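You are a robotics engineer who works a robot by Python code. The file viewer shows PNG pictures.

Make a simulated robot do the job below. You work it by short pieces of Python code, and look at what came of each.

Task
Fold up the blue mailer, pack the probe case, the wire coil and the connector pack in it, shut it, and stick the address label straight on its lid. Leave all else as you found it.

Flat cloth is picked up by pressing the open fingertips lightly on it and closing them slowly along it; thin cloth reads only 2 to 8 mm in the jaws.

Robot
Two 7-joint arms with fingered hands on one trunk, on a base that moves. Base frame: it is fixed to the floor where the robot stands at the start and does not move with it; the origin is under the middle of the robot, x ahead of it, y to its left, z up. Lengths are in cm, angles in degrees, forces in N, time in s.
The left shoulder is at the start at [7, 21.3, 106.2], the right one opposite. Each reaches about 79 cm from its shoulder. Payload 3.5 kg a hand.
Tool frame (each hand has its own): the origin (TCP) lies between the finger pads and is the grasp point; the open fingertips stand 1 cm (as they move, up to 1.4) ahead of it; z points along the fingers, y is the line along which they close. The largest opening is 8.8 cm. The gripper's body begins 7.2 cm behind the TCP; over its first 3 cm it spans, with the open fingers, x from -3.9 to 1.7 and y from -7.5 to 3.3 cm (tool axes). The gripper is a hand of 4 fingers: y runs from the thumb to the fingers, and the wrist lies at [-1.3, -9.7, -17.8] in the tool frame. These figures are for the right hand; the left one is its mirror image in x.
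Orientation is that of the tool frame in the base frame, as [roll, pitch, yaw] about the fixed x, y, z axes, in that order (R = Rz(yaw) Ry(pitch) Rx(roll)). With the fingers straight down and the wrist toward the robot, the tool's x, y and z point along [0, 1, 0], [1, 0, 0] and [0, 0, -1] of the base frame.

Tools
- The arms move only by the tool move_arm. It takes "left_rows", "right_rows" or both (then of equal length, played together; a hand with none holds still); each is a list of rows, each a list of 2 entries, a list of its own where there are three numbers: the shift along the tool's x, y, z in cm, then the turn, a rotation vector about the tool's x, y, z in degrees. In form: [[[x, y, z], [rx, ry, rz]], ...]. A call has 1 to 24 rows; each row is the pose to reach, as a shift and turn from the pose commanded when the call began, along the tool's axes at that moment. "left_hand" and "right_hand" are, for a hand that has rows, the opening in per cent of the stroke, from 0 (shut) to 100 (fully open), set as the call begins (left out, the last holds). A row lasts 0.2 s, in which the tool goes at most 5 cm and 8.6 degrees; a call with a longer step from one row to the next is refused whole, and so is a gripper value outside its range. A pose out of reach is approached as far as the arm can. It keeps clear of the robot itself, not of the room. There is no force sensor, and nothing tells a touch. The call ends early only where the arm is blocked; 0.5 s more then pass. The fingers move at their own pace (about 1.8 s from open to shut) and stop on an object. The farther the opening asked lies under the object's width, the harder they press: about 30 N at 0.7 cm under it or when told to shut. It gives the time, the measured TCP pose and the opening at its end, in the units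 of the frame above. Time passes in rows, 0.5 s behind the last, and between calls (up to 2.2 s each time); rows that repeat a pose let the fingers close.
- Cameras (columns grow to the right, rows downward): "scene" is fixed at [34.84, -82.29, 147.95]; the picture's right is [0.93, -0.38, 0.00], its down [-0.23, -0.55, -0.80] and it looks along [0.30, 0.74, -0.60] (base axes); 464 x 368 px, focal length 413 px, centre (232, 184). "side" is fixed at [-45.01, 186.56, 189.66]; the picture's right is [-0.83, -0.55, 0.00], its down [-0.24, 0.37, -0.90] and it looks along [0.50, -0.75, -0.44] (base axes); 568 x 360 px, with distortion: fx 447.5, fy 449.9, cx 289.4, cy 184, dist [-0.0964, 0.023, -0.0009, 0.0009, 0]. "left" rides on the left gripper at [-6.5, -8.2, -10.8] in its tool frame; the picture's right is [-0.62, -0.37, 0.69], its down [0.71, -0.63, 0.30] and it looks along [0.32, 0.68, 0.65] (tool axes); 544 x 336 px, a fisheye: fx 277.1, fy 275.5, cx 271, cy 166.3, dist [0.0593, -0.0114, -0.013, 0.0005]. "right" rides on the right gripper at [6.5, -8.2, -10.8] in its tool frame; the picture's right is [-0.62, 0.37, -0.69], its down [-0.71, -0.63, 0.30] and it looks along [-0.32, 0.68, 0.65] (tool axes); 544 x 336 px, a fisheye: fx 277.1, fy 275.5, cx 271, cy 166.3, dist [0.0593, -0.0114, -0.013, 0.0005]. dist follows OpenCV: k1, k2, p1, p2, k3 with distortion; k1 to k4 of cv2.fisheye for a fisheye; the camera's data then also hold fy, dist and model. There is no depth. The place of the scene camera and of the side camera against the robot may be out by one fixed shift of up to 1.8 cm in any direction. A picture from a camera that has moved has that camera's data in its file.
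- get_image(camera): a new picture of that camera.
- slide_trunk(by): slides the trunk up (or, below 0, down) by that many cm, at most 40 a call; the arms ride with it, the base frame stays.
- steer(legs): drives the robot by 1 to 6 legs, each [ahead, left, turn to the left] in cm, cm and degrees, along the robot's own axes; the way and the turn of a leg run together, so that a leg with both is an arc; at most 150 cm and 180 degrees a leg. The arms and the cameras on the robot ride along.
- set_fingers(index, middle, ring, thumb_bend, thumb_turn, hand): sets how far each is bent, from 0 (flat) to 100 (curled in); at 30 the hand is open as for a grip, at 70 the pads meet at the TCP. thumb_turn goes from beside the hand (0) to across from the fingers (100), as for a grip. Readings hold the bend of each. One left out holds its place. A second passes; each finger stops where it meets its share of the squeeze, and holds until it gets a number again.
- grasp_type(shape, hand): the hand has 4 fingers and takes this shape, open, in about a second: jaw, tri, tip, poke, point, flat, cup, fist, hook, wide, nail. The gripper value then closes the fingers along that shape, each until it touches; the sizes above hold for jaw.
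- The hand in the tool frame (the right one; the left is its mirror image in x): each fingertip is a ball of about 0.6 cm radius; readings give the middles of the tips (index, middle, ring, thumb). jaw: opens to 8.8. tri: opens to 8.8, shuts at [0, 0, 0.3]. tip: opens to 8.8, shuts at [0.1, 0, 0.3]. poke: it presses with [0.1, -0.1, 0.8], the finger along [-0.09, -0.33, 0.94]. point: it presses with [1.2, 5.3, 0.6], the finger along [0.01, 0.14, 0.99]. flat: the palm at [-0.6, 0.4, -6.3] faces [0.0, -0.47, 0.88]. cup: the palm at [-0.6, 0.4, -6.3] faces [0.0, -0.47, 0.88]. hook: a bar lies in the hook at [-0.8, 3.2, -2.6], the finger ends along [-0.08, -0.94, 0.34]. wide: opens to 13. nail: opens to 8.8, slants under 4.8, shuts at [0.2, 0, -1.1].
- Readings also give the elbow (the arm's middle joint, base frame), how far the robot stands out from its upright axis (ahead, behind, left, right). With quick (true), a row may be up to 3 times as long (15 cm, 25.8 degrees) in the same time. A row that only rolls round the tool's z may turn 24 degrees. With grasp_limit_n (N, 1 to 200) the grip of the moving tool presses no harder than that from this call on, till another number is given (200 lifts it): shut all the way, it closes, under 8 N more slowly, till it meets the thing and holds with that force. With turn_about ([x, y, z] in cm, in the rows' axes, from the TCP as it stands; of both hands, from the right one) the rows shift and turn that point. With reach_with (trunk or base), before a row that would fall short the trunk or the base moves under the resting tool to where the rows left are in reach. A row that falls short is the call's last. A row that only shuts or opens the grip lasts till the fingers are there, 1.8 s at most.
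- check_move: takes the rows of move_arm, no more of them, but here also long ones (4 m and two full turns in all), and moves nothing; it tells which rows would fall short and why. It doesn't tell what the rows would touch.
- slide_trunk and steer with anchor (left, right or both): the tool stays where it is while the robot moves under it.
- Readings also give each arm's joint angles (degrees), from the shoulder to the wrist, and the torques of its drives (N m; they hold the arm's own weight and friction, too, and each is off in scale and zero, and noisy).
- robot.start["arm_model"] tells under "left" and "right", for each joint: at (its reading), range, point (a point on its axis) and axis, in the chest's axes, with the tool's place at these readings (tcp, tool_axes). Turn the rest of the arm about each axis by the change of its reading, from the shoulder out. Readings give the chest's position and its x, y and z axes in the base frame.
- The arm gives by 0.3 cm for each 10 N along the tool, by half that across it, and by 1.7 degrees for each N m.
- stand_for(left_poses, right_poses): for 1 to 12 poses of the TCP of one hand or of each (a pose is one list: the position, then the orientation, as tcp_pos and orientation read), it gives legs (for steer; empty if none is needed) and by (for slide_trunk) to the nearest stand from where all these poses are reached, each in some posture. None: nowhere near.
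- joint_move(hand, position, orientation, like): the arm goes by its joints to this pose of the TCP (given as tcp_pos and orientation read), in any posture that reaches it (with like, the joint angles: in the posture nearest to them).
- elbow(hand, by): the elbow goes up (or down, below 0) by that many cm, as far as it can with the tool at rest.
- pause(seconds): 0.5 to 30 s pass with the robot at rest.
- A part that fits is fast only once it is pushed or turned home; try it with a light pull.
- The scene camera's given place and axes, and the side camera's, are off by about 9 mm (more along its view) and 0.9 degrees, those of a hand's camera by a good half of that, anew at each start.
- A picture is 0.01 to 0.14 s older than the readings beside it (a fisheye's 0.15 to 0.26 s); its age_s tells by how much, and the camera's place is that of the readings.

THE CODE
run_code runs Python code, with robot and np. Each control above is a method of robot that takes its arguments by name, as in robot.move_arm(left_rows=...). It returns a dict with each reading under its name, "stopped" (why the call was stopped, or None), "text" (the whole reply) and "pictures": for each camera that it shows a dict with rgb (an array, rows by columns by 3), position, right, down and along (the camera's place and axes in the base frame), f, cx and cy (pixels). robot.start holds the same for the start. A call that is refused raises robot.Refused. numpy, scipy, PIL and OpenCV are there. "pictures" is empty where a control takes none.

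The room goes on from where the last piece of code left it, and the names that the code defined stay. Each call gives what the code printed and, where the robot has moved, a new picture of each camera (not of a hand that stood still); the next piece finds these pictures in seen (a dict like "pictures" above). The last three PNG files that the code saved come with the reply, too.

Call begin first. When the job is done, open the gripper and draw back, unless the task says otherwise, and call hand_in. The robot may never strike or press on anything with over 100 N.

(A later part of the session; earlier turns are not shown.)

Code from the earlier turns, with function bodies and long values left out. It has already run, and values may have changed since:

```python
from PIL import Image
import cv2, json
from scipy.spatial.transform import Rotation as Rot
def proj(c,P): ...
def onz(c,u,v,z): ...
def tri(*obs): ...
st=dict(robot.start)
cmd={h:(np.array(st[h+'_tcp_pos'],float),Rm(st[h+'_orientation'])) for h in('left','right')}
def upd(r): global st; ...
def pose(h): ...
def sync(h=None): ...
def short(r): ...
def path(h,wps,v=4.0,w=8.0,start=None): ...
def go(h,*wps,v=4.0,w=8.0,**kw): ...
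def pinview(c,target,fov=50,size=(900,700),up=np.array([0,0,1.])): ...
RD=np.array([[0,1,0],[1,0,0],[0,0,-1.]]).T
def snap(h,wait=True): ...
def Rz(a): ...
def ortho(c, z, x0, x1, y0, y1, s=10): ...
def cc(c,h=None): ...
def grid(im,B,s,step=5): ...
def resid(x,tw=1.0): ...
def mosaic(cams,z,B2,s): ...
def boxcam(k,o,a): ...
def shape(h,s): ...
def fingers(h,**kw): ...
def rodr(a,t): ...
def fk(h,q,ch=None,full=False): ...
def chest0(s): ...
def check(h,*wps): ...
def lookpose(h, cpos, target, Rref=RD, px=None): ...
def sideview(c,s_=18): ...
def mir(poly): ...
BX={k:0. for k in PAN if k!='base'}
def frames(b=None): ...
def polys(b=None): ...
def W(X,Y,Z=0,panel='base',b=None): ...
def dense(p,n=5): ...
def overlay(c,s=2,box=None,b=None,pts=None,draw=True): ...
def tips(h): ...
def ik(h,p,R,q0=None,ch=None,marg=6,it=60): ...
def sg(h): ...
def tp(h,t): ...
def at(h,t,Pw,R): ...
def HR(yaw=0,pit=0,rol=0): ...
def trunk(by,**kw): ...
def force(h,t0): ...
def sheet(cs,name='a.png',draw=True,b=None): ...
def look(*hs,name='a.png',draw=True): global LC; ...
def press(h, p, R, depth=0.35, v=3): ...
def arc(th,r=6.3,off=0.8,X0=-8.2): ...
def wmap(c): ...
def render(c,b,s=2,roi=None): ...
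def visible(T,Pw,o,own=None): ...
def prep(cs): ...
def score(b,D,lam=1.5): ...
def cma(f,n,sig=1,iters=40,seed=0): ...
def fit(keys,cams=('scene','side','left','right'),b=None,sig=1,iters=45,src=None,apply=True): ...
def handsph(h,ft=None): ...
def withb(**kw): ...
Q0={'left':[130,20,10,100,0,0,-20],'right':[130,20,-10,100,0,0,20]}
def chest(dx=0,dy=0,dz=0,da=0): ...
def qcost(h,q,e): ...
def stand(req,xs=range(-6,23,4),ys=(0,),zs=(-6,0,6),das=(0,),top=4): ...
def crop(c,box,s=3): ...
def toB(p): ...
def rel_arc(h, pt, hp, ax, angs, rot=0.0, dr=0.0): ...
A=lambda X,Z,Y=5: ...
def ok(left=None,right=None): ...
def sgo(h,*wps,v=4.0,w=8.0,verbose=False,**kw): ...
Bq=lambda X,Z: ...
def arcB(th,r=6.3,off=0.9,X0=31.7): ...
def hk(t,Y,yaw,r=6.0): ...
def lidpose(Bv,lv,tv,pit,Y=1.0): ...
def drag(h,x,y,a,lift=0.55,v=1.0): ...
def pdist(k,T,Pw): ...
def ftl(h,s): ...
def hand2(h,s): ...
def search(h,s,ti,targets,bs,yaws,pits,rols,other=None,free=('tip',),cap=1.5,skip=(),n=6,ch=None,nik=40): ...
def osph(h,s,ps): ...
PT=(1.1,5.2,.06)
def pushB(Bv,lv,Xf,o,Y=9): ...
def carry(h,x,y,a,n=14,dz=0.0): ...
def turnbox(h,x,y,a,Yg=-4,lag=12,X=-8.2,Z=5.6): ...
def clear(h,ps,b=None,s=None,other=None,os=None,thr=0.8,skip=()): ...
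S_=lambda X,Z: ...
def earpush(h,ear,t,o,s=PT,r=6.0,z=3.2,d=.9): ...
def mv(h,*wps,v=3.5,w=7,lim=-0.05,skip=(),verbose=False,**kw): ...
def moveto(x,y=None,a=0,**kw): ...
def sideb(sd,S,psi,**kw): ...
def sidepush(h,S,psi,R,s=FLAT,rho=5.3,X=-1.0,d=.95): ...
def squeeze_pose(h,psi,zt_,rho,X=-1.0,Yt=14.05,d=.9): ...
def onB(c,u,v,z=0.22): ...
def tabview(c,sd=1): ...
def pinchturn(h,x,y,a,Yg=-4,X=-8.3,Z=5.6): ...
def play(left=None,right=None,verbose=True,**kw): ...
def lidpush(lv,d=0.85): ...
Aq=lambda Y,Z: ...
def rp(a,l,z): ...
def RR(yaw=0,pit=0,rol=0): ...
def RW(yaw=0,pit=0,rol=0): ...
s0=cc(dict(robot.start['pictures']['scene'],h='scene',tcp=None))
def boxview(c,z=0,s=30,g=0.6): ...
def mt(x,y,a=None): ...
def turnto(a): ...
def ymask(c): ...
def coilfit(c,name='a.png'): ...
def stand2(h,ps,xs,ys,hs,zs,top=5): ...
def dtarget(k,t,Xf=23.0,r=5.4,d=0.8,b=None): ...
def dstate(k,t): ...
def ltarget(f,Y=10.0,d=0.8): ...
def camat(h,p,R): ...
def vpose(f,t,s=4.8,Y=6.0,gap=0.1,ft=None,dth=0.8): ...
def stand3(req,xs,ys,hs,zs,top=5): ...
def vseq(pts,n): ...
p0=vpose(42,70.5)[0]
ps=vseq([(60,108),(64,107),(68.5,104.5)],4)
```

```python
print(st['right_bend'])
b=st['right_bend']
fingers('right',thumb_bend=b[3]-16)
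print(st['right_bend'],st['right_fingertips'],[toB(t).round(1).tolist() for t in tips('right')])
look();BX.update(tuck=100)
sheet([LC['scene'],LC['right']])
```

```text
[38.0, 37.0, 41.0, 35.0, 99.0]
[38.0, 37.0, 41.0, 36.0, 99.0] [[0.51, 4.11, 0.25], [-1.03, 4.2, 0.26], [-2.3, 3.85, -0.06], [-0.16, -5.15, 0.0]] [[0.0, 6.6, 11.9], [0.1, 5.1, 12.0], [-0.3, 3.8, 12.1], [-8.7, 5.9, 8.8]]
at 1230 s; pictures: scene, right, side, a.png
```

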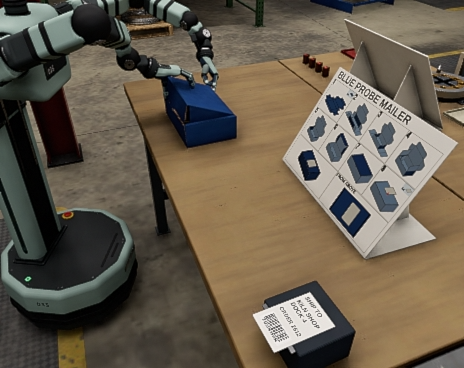

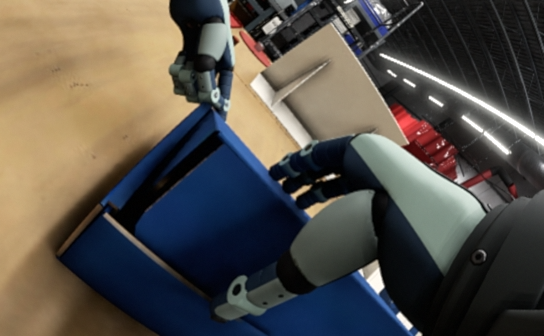

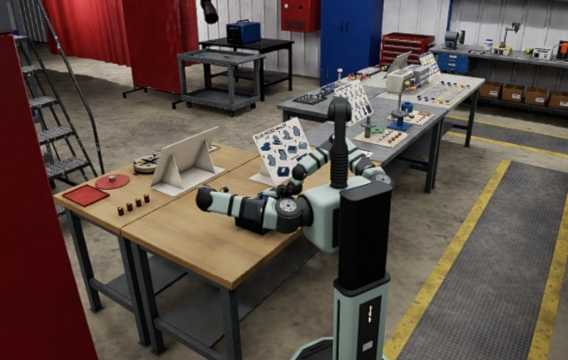

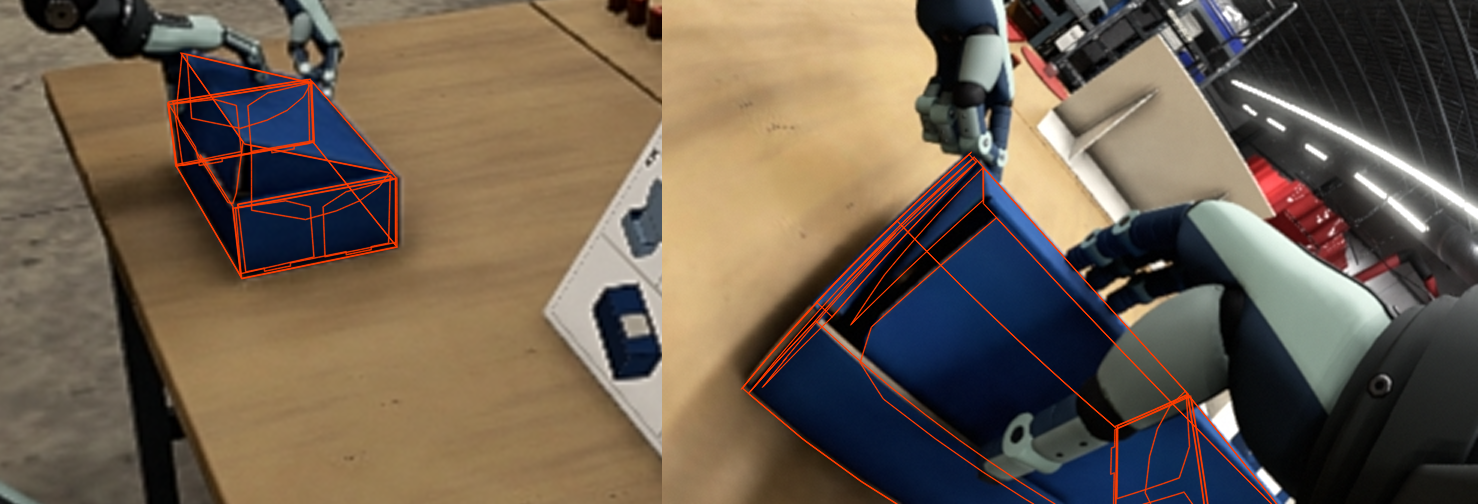

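```python
ft=np.array(st['right_fingertips']);tf=ft[1]
def lp(f,pit,u=6.7,Y=5.1,d=0.8):
    R=HR(0,pit);return (W(31.7-u,Y,-d,'lid',withb(lid=f))-R@tf,R)
print(lp(68.5,-21)[0]-pose('right')[0])
keys=[(68.5,-21),(69,-12),(74,-3),(80,4)]
ps=[];bs_=[]
for a,b in zip(keys[:-1],keys[1:]):
    for k in range(1,5):
        f,pit=np.array(a)+(np.array(b)-a)*k/4;ps.append(lp(f,pit));bs_.append(withb(lid=f,tuck=float(np.interp(f,[68,80,90],[100,96,88]))))
print(clear('right',ps,bs_,None,thr=0.5))
ok(right=ps);t0=np.array(st['right_joint torques']);play(right=ps)
look();BX.update(lid=80,tuck=96);fit('x y a lid',sig=0.6)
sheet([LC['scene'],LC['right']])
```

```text
[-0.21  0.03 -0.15]
lid/tip0:-0.1@0 lid/tip1:-0.0@11 lid/tip2:-0.0@1
t=1232.8 stop=None
 left: [73.79 50.94 87.05] [-151.    46.2   68.7] w=2.15 err=[0.01 0.19 0.34] rot=[-0.28 -0.28  0.06]
 right: [63.44 43.46 90.93] [-176.2   -0.2   90.2] w=7.98 err=[0.04 0.14 0.22] rot=[ 0.2 -0.2  0.1]
{'x': 68.2, 'y': 37.2, 'a': 0.1, 'lid': 78.9} 13661
at 1233 s; pictures: scene, right, side, a.png
```

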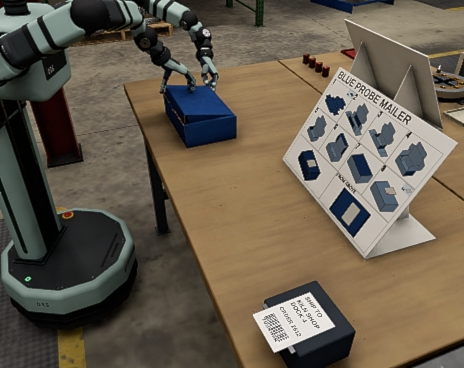

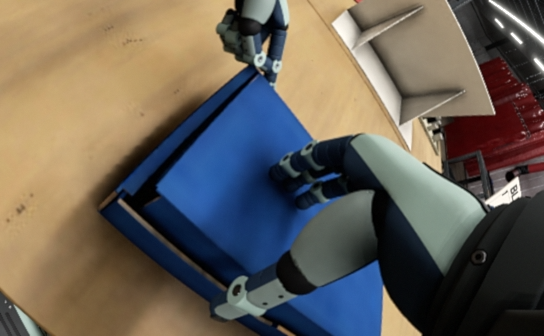

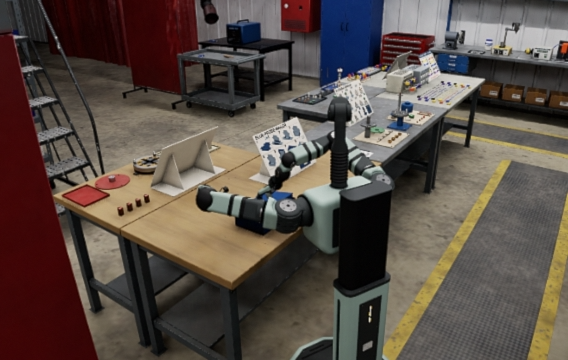

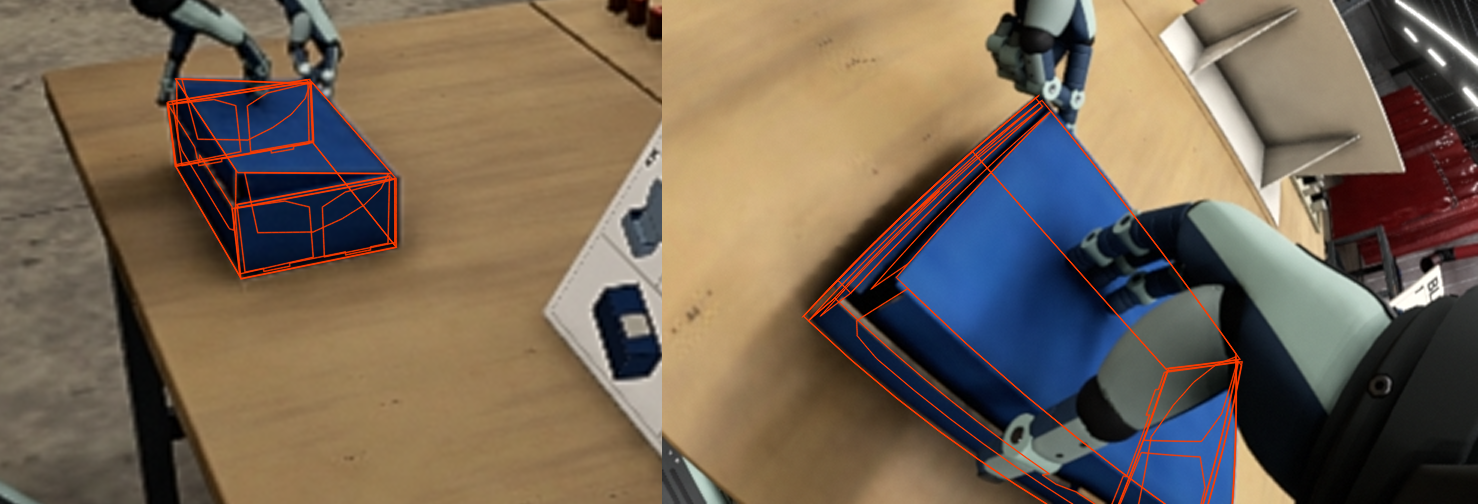

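```python
t0=np.array(st['right_joint torques'])
ps=[lp(f,p) for f,p in zip(np.linspace(81,91,8),np.linspace(5,10,8))]
ok(right=ps);play(right=ps)
print([toB(t).round(2).tolist() for t in tips('right')],force('right',t0))
look();BX.update(lid=89,tuck=89);fit('x y a lid',sig=0.5)
sheet([LC['left'],LC['right']],draw=False)
```

```text
t=1235.2 stop=None
 left: [73.79 50.93 87.02] [-150.8   46.2   68.8] w=2.22 err=[0.01 0.18 0.31] rot=[-0.23 -0.15  0.02]
 right: [63.13 43.4  89.72] [-170.4   -0.6   89.8] w=7.98 err=[0.02 0.09 0.31] rot=[ 0.6  -0.4  -0.28]
[[-1.07, 6.72, 8.71], [-0.96, 5.15, 8.66], [-1.29, 3.91, 9.03], [-10.27, 6.02, 10.56]] [-0.19 -0.62 -0.7 ]
{'x': 68.3, 'y': 37.1, 'a': 0.5, 'lid': 90.7} 14573
at 1236 s; pictures: scene, right, side, a.png
```

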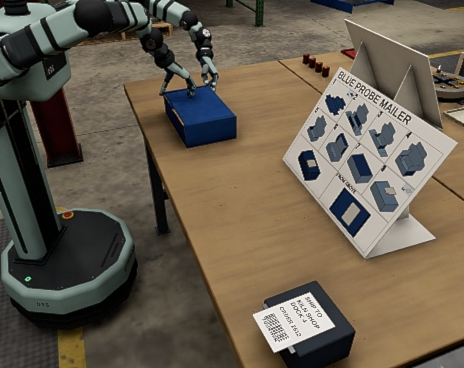

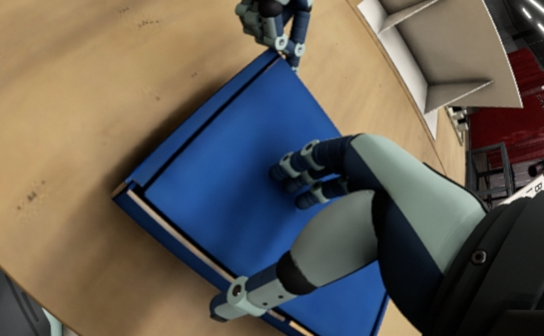

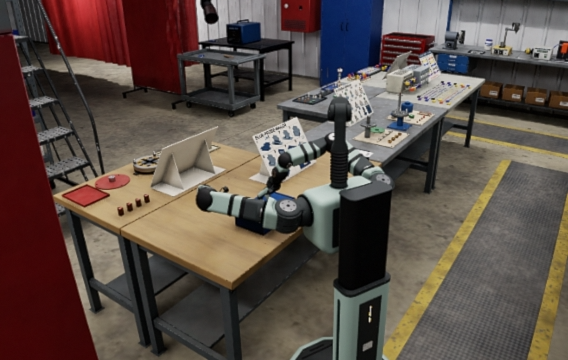

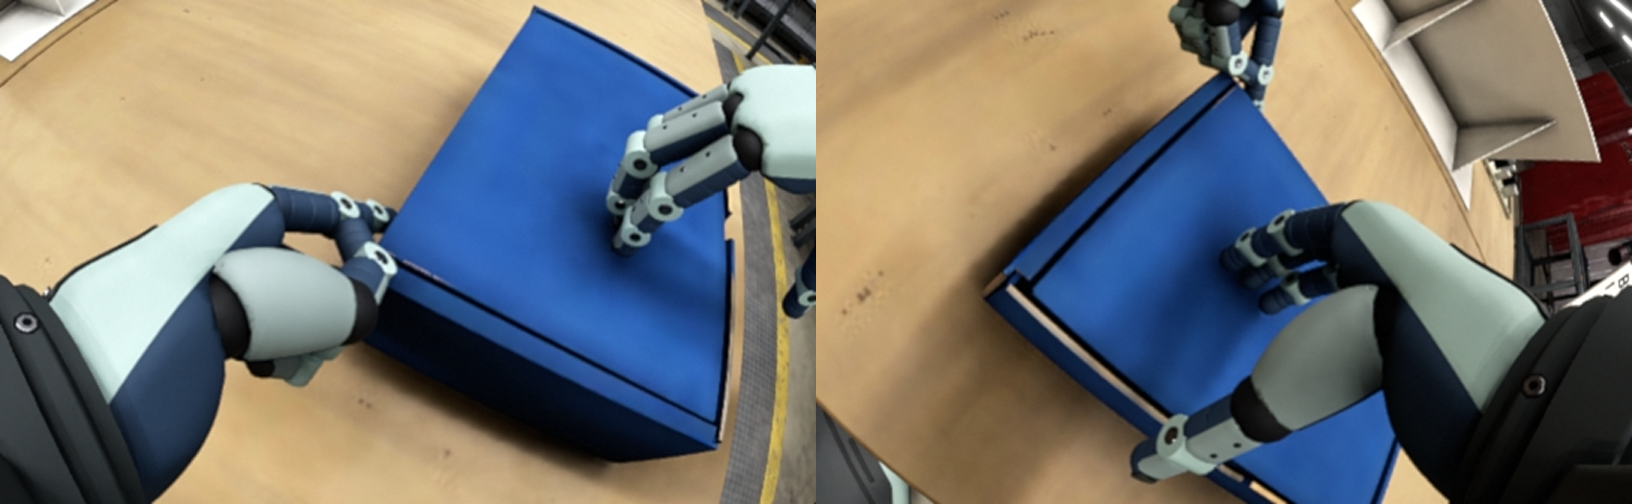

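```python
t0=np.array(st['right_joint torques'])
go('right',(cmd['right'][0]-[0,0,.5],None),v=.2)
print([toB(t).round(2).tolist() for t in tips('right')],force('right',t0))
A1=snap('left')
go('right',(cmd['right'][0]+[0,0,1.5],None),v=.4,verbose=False)
sgo('right',(cmd['right'][0]+[-4,-6,6],None),v=2.5)
upd(robot.pause(seconds=3))
look();fit('x y a lid',sig=0.5)
Image.fromarray(np.hstack([crop(A1,(230,0,544,336),2.5),crop(LC['left'],(230,0,544,336),2.5)])).save('a.png')
```

```text
t=1236.9 stop=None
 left: [73.57 51.01 87.1 ] [-150.9   46.2   68.6] w=2.2 err=[-0.21  0.26  0.39] rot=[-0.25 -0.21 -0.11]
 right: [63.45 43.43 89.4 ] [-170.9   -0.6   89.8] w=7.95 err=[0.34 0.12 0.49] rot=[ 0.6  -0.9  -0.29]
[[-0.76, 6.83, 8.43], [-0.84, 5.31, 8.33], [-1.0, 4.02, 8.74], [-9.97, 6.19, 10.2]] [-1.36  0.25  4.93]
{'x': 68.2, 'y': 37.1, 'a': 0.7, 'lid': 90.9} 14310
at 1244 s; pictures: scene, right, side, a.png
```

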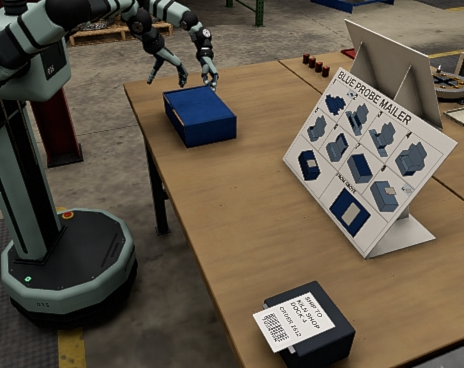

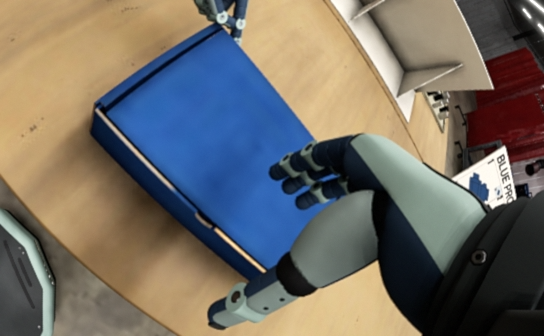

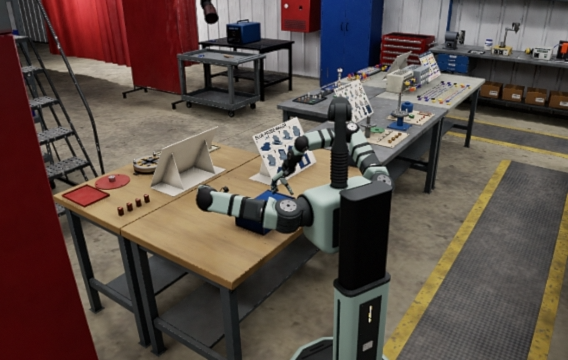

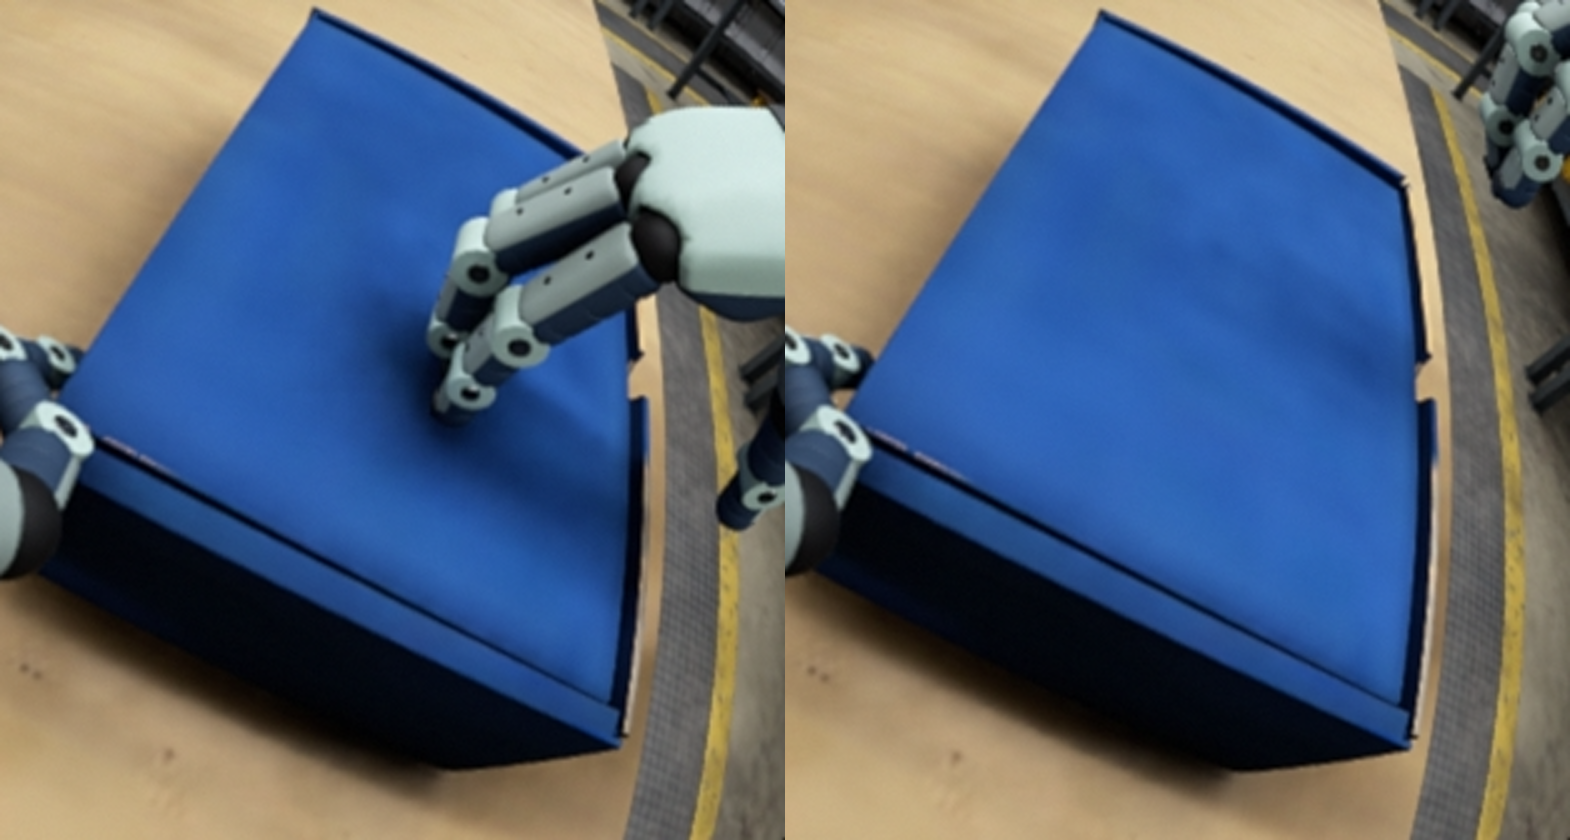

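```python
BX.update(lid=90.7,tuck=88)
go('left',(cmd['left'][0]+[2,1,0.3],None),v=1,verbose=False)
mv('left',(cmd['left'][0]+[0,4,9],None),(W(-4,26,20),HR(-30,0,-20)),(np.array([62,62,100.]),RW(-26,-5)),lim=0.5)
shape('left','jaw');shape('right','jaw')
mv('right',(np.array([52,20,100.]),RW(-20,-5)),lim=0.5)
mt(2,56);turnto(0);mt(-2,-35)
look()
print(st['left_joint angles'],st['right_joint angles'])
```

```text
retry ['row 13 (row 13: the arm is stretched; short by 0.6 cm and 0.0 degrees)']
retry ['row 1 (row 1: joint 4 at its end (1 is at the shoulder); short by 0.3 cm and 1.0 degrees)']
STOPPED None {'left hand out of reach, approached as far as the arm can': 'row 1 (row 1: joint 4 at its end (1 is at the shoulder); short by 0.4 cm and 3.0 degrees)'}
t=1248.5 stop=None
 left: [ 62.51  62.11 100.15] [177.6   0.5  63.4] w=2.14 err=[0. 0. 0.] rot=[0. 0. 0.]
 right: [59.1  37.26 96.4 ] [-170.    -0.5   90.1] w=8.42 err=[-0.01 -0.05 -0.01] rot=[0.5  0.   0.02]
Traceback (most recent call last):
  File "code190", line 3, in <module>
    mv('left',(cmd['left'][0]+[0,4,9],None),(W(-4,26,20),HR(-30,0,-20)),(np.array([62,62,100.]),RW(-26,-5)),lim=0.5)
    ~~^^^^^^^^^^^^^^^^^^^^^^^^^^^^^^^^^^^^^^^^^^^^^^^^^^^^^^^^^^^^^^^^^^^^^^^^^^^^^^^^^^^^^^^^^^^^^^^^^^^^^^^^^^^^^^
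  File "code84", line 9, in mv
    ok(**{h:ps});return play(**{h:ps},verbose=verbose,**kw)
                        ~~~~^^^^^^^^^^^^^^^^^^^^^^^^^^^^^^^
  File "code100", line 17, in play
    print('STOPPED',r['stopped'],ex);print(short(r));raise RuntimeError('move ended early')
                                                     ^^^^^^^^^^^^^^^^^^^^^^^^^^^^^^^^^^^^^^
RuntimeError: move ended early
at 1249 s; pictures: scene, left, side
```

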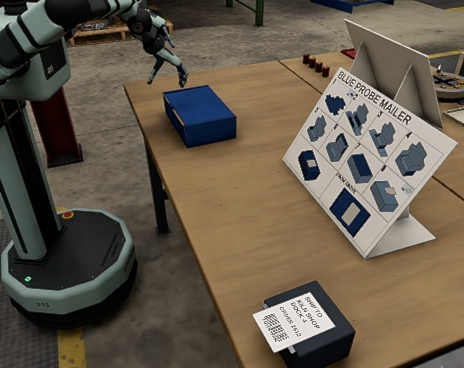

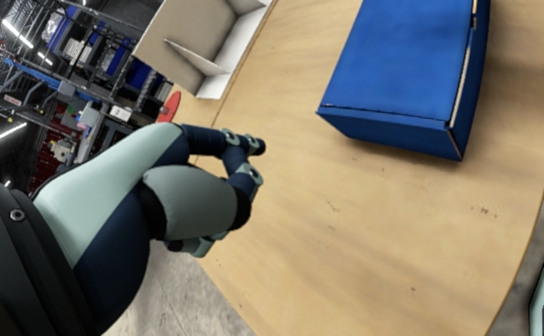

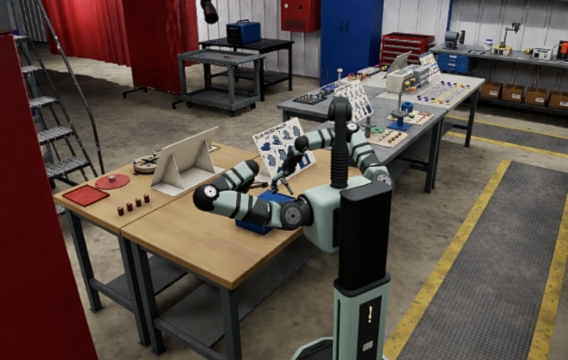

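```python
shape('left','jaw');shape('right','jaw')
mv('right',(np.array([54,16,100.]),RW(-20,-5)),lim=0.5)
mt(0,56);turnto(0);mt(-4,-38)
look()
print(st['left_joint angles'],st['right_joint angles'])
```

```text
t=1255.0 stop=None
 left: [ 48.31  60.94 100.22] [176.6   0.2  63.2] w=8.47 err=[0. 0. 0.] rot=[0. 0. 0.]
 right: [39.92 15.23 99.67] [174.9  -0.6  69.8] w=8.11 err=[0. 0. 0.] rot=[0. 0. 0.] [-0.17, 55.79, -26.5]
t=1257.1 stop=None
 left: [ 41.17  82.04 100.09] [177.2   0.   89.7] w=8.47 err=[0. 0. 0.] rot=[0. 0. 0.]
 right: [53.93 37.22 99.69] [174.9  -0.4  95.9] w=8.11 err=[0. 0. 0.] rot=[0. 0. 0.] [-0.17, 55.66, -0.5]
t=1262.6 stop=None
 left: [ 37.41 -13.11  99.92] [176.9  -0.2  88.4] w=8.47 err=[0. 0. 0.] rot=[0. 0. 0.]
 right: [ 49.1  -58.63  99.62] [174.8  -0.3  94.8] w=8.11 err=[0. 0. 0.] rot=[0. 0. 0.] [-4.46, -38.97, -1.3]
[153.5, 68.8, 60.0, 144.2, 78.5, 2.9, -17.2] [129.3, 47.3, 69.0, 116.8, 65.3, 11.2, -27.6]
at 1263 s; pictures: scene, right, left, side
```

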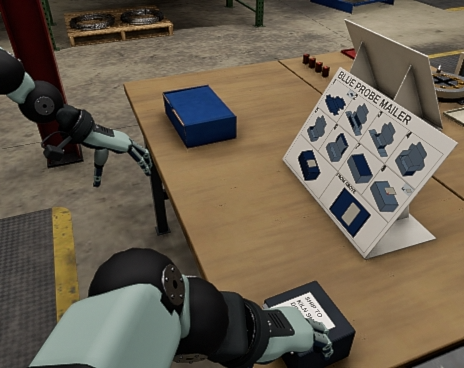

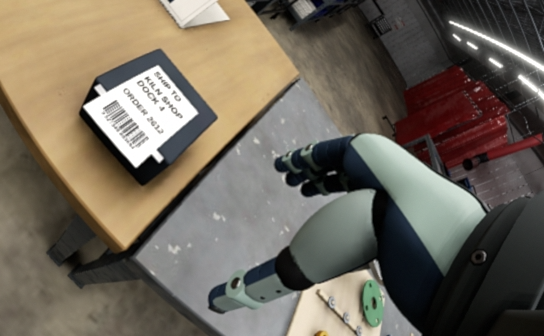

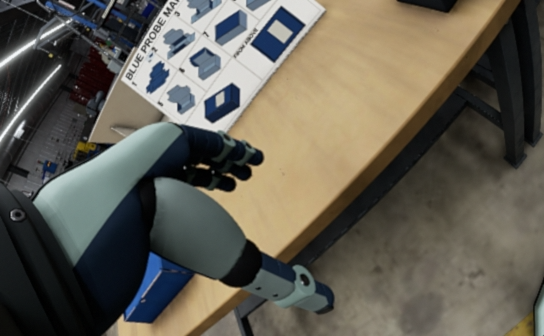

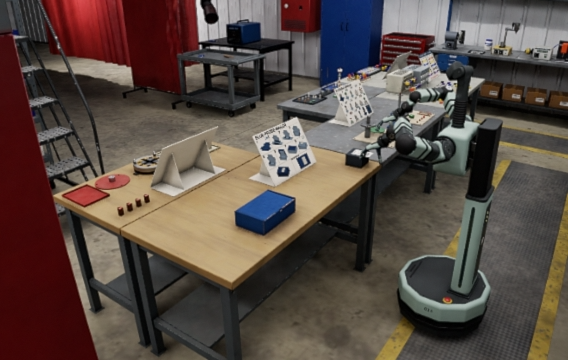

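```python
LR1=cc(LC['right'])
p,R=lookpose('left',(43,-30,94),(54,-46,88),RW(-20,-10),px=(400,120));print(p,Rot.from_matrix(R@RD.T).as_euler('ZYX',degrees=True))
print(check('left',(p,R)))
sgo('left',(p,R))
look();LL1=cc(LC['left'])
va=pinview(LL1,(55,-46,86),fov=65,size=(850,750));vb=pinview(LR1,(55,-46,88),fov=50,size=(850,750),up=np.array([1,0,0.]))
Image.fromarray(np.hstack([va['rgb'],vb['rgb']])).save('a.png')
```

```text
[ 55.94 -35.26  88.41] [-29.99 -34.63 -22.37]
every row is in reach
at 1269 s; pictures: scene, left, side, a.png
```

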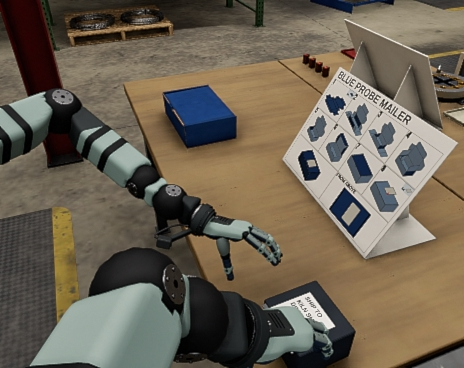

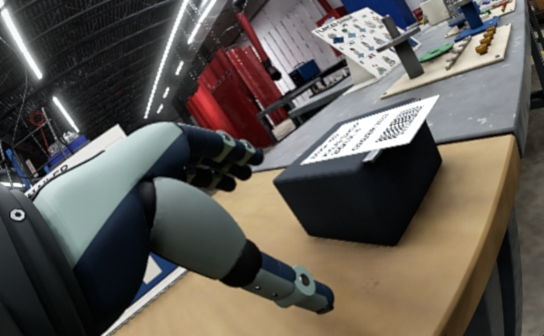

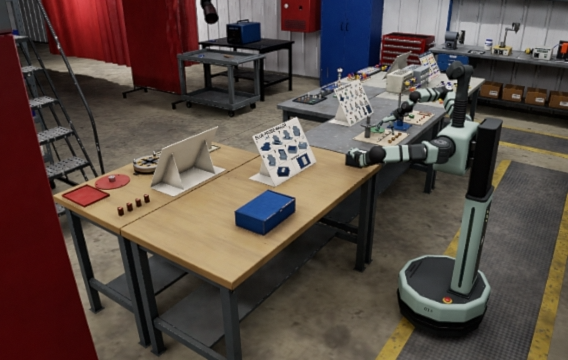

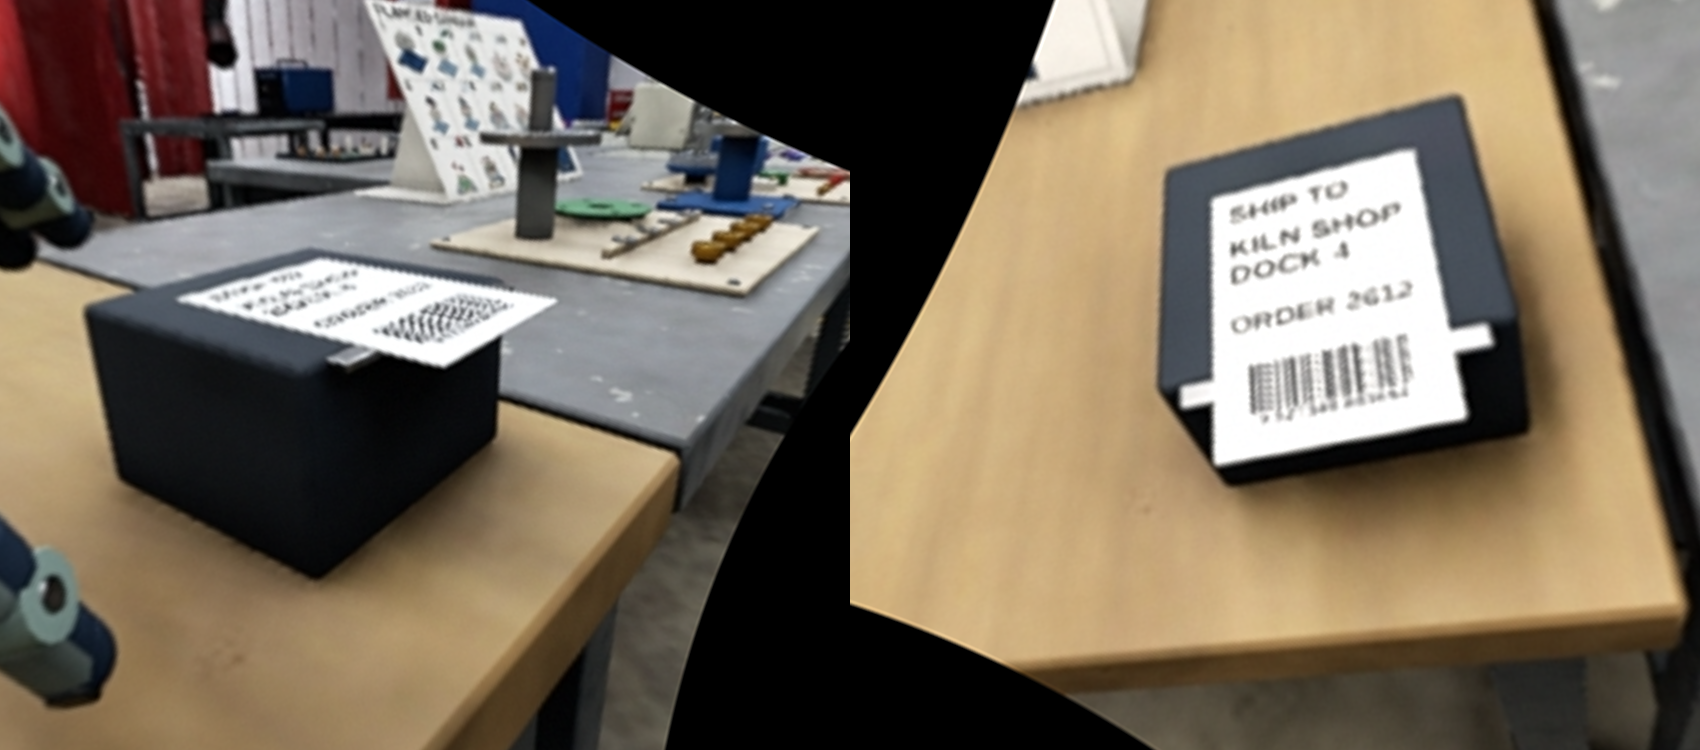

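```python
pts={'FL':((443,368),(364,467)),'FR':((558,300),(618,417)),'BL':((177,298),(360,198)),'BR':((322,258),(565,149)),'bar L front':((345,364),(332,408)),'top FL':((300,372),(310,385)),'top BL':((86,308),(318,170)),'bot FL':((319,578),(380,486))}
LB={}
for k,(a,b) in pts.items(): LB[k],e=tri((va,*a),(vb,*b));print(k,LB[k],e)
print(np.linalg.norm(LB['FL']-LB['FR']),np.linalg.norm(LB['FL']-LB['BL']),np.linalg.norm(LB['BL']-LB['BR']),np.linalg.norm(LB['FR']-LB['BR']))
z=np.mean([LB[k][2] for k in('FL','FR','BL','BR')])
B=(48,70,-56,-36);ims=[]
for c in (LR1,LL1,s0):
    im,_=ortho(c,z,*B,s=28);ims.append(grid(im,B,28,2))
Image.fromarray(np.hstack(ims)).save('a.png')
```

```text
FL [ 52.6  -43.83  87.43] [0.17, 0.17]
FR [ 53.   -51.53  87.47] [0.16, 0.16]
BL [ 63.96 -43.26  87.58] [0.11, 0.11]
BR [ 64.32 -50.97  87.52] [0.17, 0.17]
bar L front [ 55.02 -42.57  87.34] [0.2, 0.2]
top FL [ 56.06 -41.72  87.2 ] [0.09, 0.09]
top BL [ 66.49 -41.22  87.22] [0.14, 0.14]
bot FL [ 55.91 -41.76  80.09] [0.14, 0.14]
7.714937458118599 11.37456093917065 7.71793884806317 11.333613755719615
at 1269 s; pictures: a.png
```

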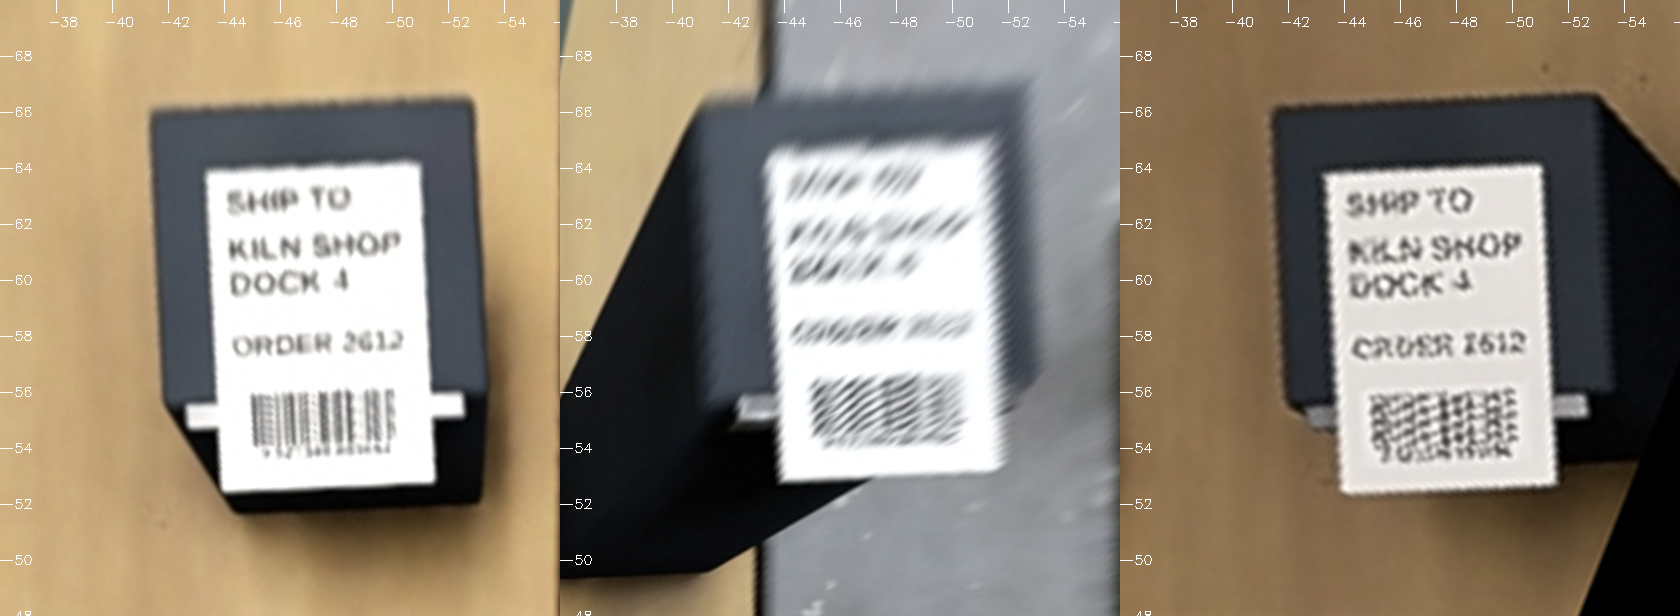

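```python
sgo('left',(cmd['left'][0]+[-1,4,8],None),v=3)
mt(6,-38)
p,R=lookpose('left',(66,-22,103),(87,-24,87),RW(0,-10),px=(385,100));print(p,Rot.from_matrix(R@RD.T).as_euler('ZYX',degrees=True))
nm,Pp,rad=handsph('left');Pw=p+Pp@R.T;print('hand max x',(Pw[:,0]+rad).max(),'min z',(Pw[:,2]-rad).min())
sgo('left',(p,R))
look();c=cc(LC['left'])
o=np.array([83.5,-34.76,80.1]);e1=np.array([84.99,7.4,80.1])-o;e1/=np.linalg.norm(e1)
top=onz(s0,457,143,106.0);e2=top-o;e2-=e1*(e2@e1);e2/=np.linalg.norm(e2);print(top,e2)
s=40;U,V=np.meshgrid(36-np.arange(36*s)/s,18-np.arange(18*s)/s)
m=proj(c,(o+U[...,None]*e1+V[...,None]*e2).reshape(-1,3)).reshape(*U.shape,2).astype(np.float32)
Image.fromarray(cv2.remap(c['rgb'],m[...,0],m[...,1],cv2.INTER_CUBIC)).save('a.png')
```

```text
t=1273.8 stop=None
 left: [ 65.4  -30.16  96.49] [143.2  18.3  47.1] w=8.47 err=[0. 0. 0.] rot=[0. 0. 0.]
 right: [ 59.57 -57.59  99.65] [174.6  -0.5  95.1] w=8.11 err=[0. 0. 0.] rot=[0. 0. 0.] [6.18, -37.73, -0.9]
[ 76.43 -14.92  94.79] [  1.91 -14.8    1.13]
hand max x 81.94099189711257 min z 92.75918653236039
[ 98.19 -35.28 106.  ] [ 0.49 -0.02  0.87]
at 1277 s; pictures: scene, right, left, side, a.png
```

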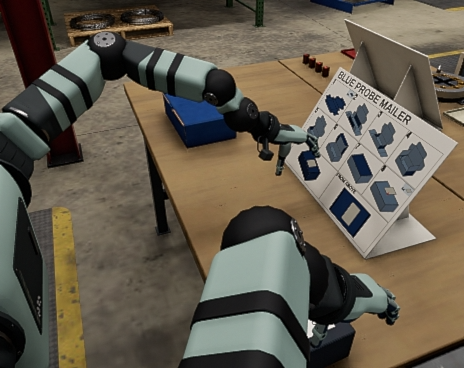

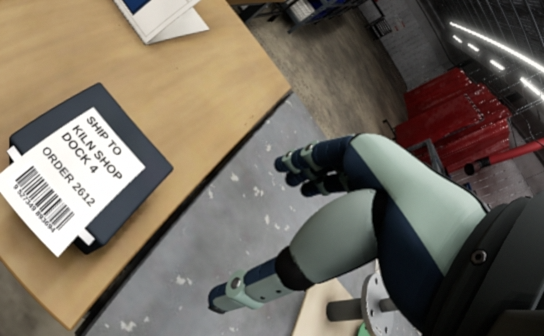

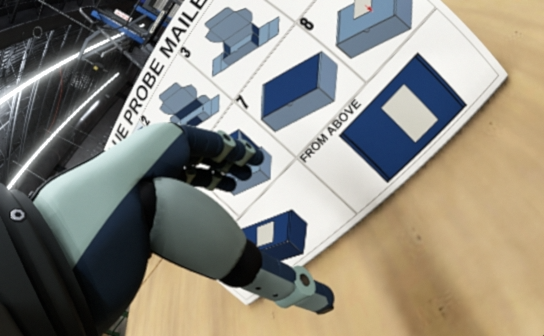

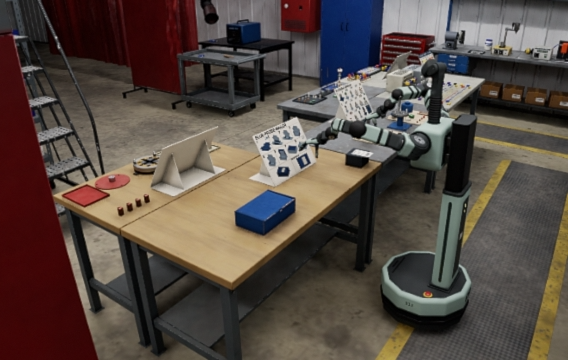

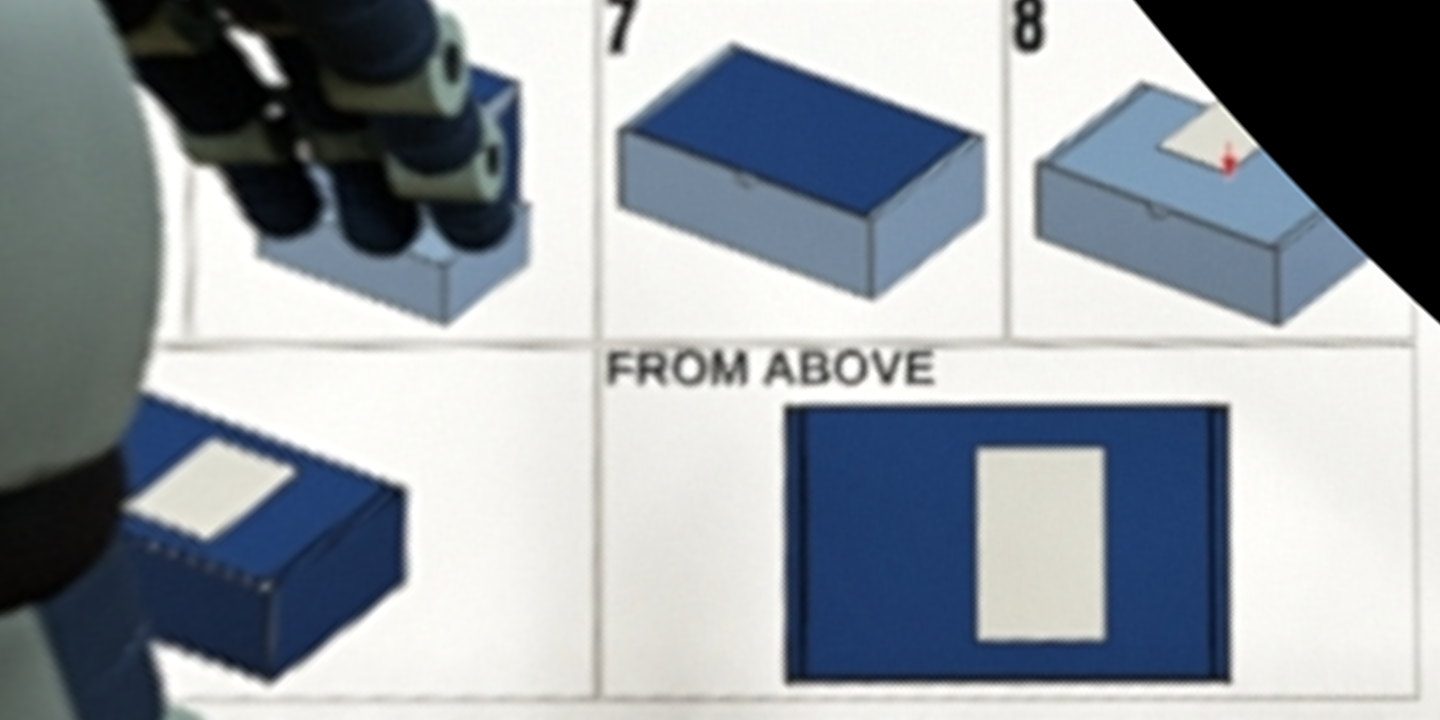

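```python
sgo('left',(np.array([60,-8,100.]),RW(0,-5)))
def labR(up,yaw,tilt=0,bias=11):
    a=Rz(yaw)@np.array([np.cos(np.radians(tilt)),0,-np.sin(np.radians(tilt))]);n=Rz(yaw)@np.array([np.sin(np.radians(tilt)),0,np.cos(np.radians(tilt))])
    y=n*up;x=np.cross(y,a);R=np.stack([x,y,a],1)
    return R@Rz(-bias)
print(labR(1,0).T@[0,0,1],labR(-1,0).T@[0,0,1])
pl=np.array([53.55,-47.65,87.45])
import itertools
for up in (1,-1):
    R=labR(up,2.6);print('up',up,'wrist',(pl+R@[-1.3,-9.7,-17.8]).round(1),'cam',(pl+R@[7,-9.2,-11.8]).round(1))
    res=[];x0,y0,a0=st['robot x, y, heading'];z0=st['chest position'][2]
    for x,y,z in itertools.product((-16,-8,0),(-38,-28,-18),(96,104,112)):
        ch=chest(x-x0,y-y0,z-z0,-a0);best=None
        for q0 in (Q0['right'],np.array([40,10,0,90,0,0,0.]),np.array([90,30,40,90,0,0,150.]),np.array([90,30,40,90,0,0,-150.]),np.array([40,10,0,90,0,0,150.]),np.array([40,10,0,90,0,0,-150.])):
            q,e=ik('right',pl,R,q0=q0,ch=ch,it=50);c_=qcost('right',q,e)
            if best is None or c_<best[0]: best=(round(float(c_),1),x,y,z,q.round().astype(int).tolist())
        res.append(best)
    res.sort(key=lambda r:r[0])
    for r in res[:6]: print(r)
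```

```text
[-0.19  0.98  0.  ] [ 0.19 -0.98  0.  ]
up 1 wrist [ 35.9 -51.6  78.2] cam [ 41.5 -43.1  77.1]
(2.1, -16, -18, 96, [68, 50, 76, 75, -73, 7, -118])
(2.7, -16, -38, 96, [66, 26, 81, 79, -75, 17, -144])
(2.7, -16, -28, 96, [68, 39, 76, 81, -75, 14, -132])
(2.7, -8, -28, 104, [41, 42, 96, 91, -75, -4, -146])
(2.7, 0, -18, 112, [11, 47, 122, 86, -75, -27, -134])
(3.0, -8, -38, 112, [33, 18, 102, 68, -76, -15, -148])
up -1 wrist [ 35.6 -45.3  96.7] cam [ 42.  -53.3  97.8]
(0.0, -16, -18, 96, [135, 40, 36, 100, 34, 19, 136])
(0.0, -16, -18, 104, [126, 38, 31, 99, 23, 27, 135])
(0.0, -16, -18, 112, [110, 39, 36, 94, 16, 33, 127])
(0.0, -8, -18, 112, [118, 46, 28, 114, 13, 45, 126])
(0.1, -16, -28, 104, [120, 25, 43, 99, 39, 32, 149])
(0.1, -16, -28, 112, [106, 26, 45, 93, 31, 40, 142])
at 1280 s; pictures: scene, left, side
```

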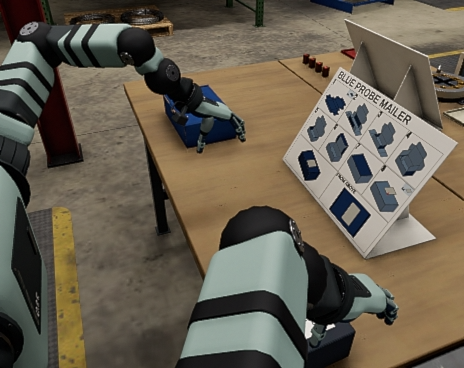

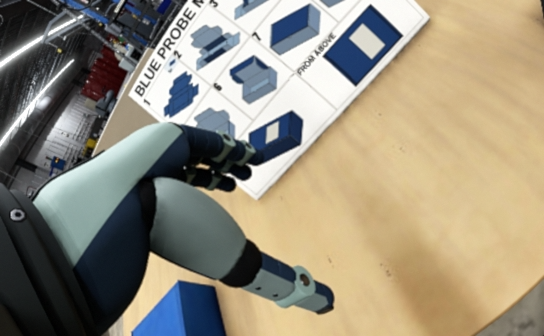

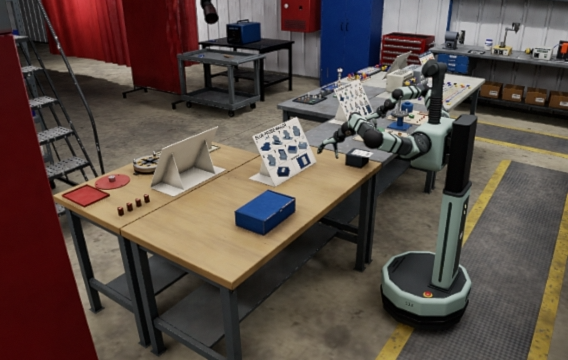

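```python
QU=np.array([126,38,31,99,23,27,135.])
def placepose(th,dz=0,up=-1):
    R=labR(up,BX['a'],th);far=W(5.7,-2,7.9+dz);return (far-R[:,2]*10.6,R)
for th in (12,18,24,30):
    print(th,clear('right',placepose(th),None,'shut',thr=1.5,other=(np.zeros(3),RD)),'|',clear('right',placepose(th),None,np.array([[0.5,1.3,.3],[-.9,1.3,.3],[-2.3,1.3,0],[0,-1.4,.3]]).tolist() and 'half',thr=1.0,other=(np.zeros(3),RD)))
Q0s=Q0['right'];Q0['right']=QU
Rpk=HR(-45,0,-10)
stand3({'left':[at('left',PT,W(4.6,-2,8.6),Rpk)],'right':[placepose(22),(placepose(22)[0]+[-6,0,4],placepose(22)[1])]},(2,8,14),(44,52,60),(-40,-28,-16),(106,113))
Q0['right']=Q0s
```

```text
12 tuck/f2:-0.5@0 lid/f1:-0.4@0 lid/f2:-0.4@0 F/f1:-0.2@0 tuck/f1:-0.2@0 F/f2:-0.0@0 lid/f0:0.1@0 F/f0:0.2@0 tuck/f0:0.4@0 lid/tip2:0.7@0 lid/tip1:0.9@0 lid/tip0:1.2@0 | F/f2:-0.8@0 lid/f1:-0.7@0 lid/f2:-0.7@0 tuck/f1:-0.7@0 F/f0:-0.6@0 F/f1:-0.6@0 lid/f0:-0.6@0 lid/tip2:-0.6@0 tuck/f0:-0.5@0 lid/tip1:-0.4@0 tuck/f2:-0.4@0 lid/tip0:-0.2@0
18 lid/f2:0.8@0 F/f2:0.9@0 lid/f1:0.9@0 F/f1:1.0@0 tuck/f2:1.0@0 tuck/f1:1.1@0 | F/f1:0.0@0 lid/f1:0.1@0 lid/f2:0.1@0 F/f2:0.2@0 tuck/f2:0.2@0 tuck/f1:0.3@0 lid/tip2:0.5@0 F/f0:0.6@0 lid/f0:0.7@0 lid/tip1:0.7@0 lid/tip0:0.9@0 tuck/f0:0.9@0
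24 clear | clear
30 clear | clear
(0.46, 8, 60, -28, 106, [[135, 12, 19, 90, 4, -11, -17], [126, 1, 60, 91, 51, -2, 147], [132, 10, 68, 107, 59, -1, 153]])
(0.46, 8, 60, -28, 113, [[125, 12, 19, 89, 2, -3, -19], [117, 0, 57, 91, 48, 7, 146], [123, 9, 64, 108, 57, 9, 153]])
(1.17, 14, 60, -40, 106, [[150, 24, 9, 116, 7, 2, -15], [127, -7, 66, 95, 50, -1, 148], [132, 3, 75, 110, 58, -1, 153]])
(1.25, 2, 60, -28, 106, [[127, 12, 18, 73, 1, -21, -19], [120, -7, 58, 70, 50, -9, 138], [127, 3, 67, 89, 58, -5, 143]])
(1.31, 14, 60, -40, 113, [[138, 24, 9, 114, 3, 12, -19], [118, -9, 62, 94, 49, 8, 147], [122, 0, 71, 111, 57, 10, 154]])
at 1280 s; pictures: none, as the robot has not moved
```

```python
mt(-28,-20)
Ru=labR(-1,2.6)
eul=Rot.from_matrix(Ru).as_euler('xyz',degrees=True)
r=upd(robot.joint_move(hand='right',position=[33,-47.7,92],orientation=[float(a) for a in eul],like=[float(a) for a in QU]));sync()
print(short(r),st['right_joint angles'],st['right_elbow'])
print(Rot.from_matrix(pose('right')[1]@Ru.T).as_rotvec(degrees=True))
```

```text
t=1285.0 stop=None
 left: [25.08 10.37 99.82] [175.    0.1  91.6] w=8.47 err=[0. 0. 0.] rot=[0. 0. 0.]
 right: [ 25.61 -39.12  99.66] [174.6  -0.6  96.1] w=8.11 err=[0. 0. 0.] rot=[0. 0. 0.] [-28.45, -20.24, -0.3]
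t=1289.1 stop=None
 left: [25.12 10.44 99.77] [174.9  -0.1  91.6] w=8.47 err=[0. 0. 0.] rot=[0. 0. 0.]
 right: [ 32.93 -47.76  91.94] [-90.3 -11.1 -87.2] w=8.11 err=[0. 0. 0.] rot=[0. 0. 0.] [119.2, 44.9, 39.4, 111.1, 30.5, 38.9, 134.0] [-1.17, -61.21, 118.85]
[-0.11  0.29  0.14]
at 1289 s; pictures: scene, right, left, side
```

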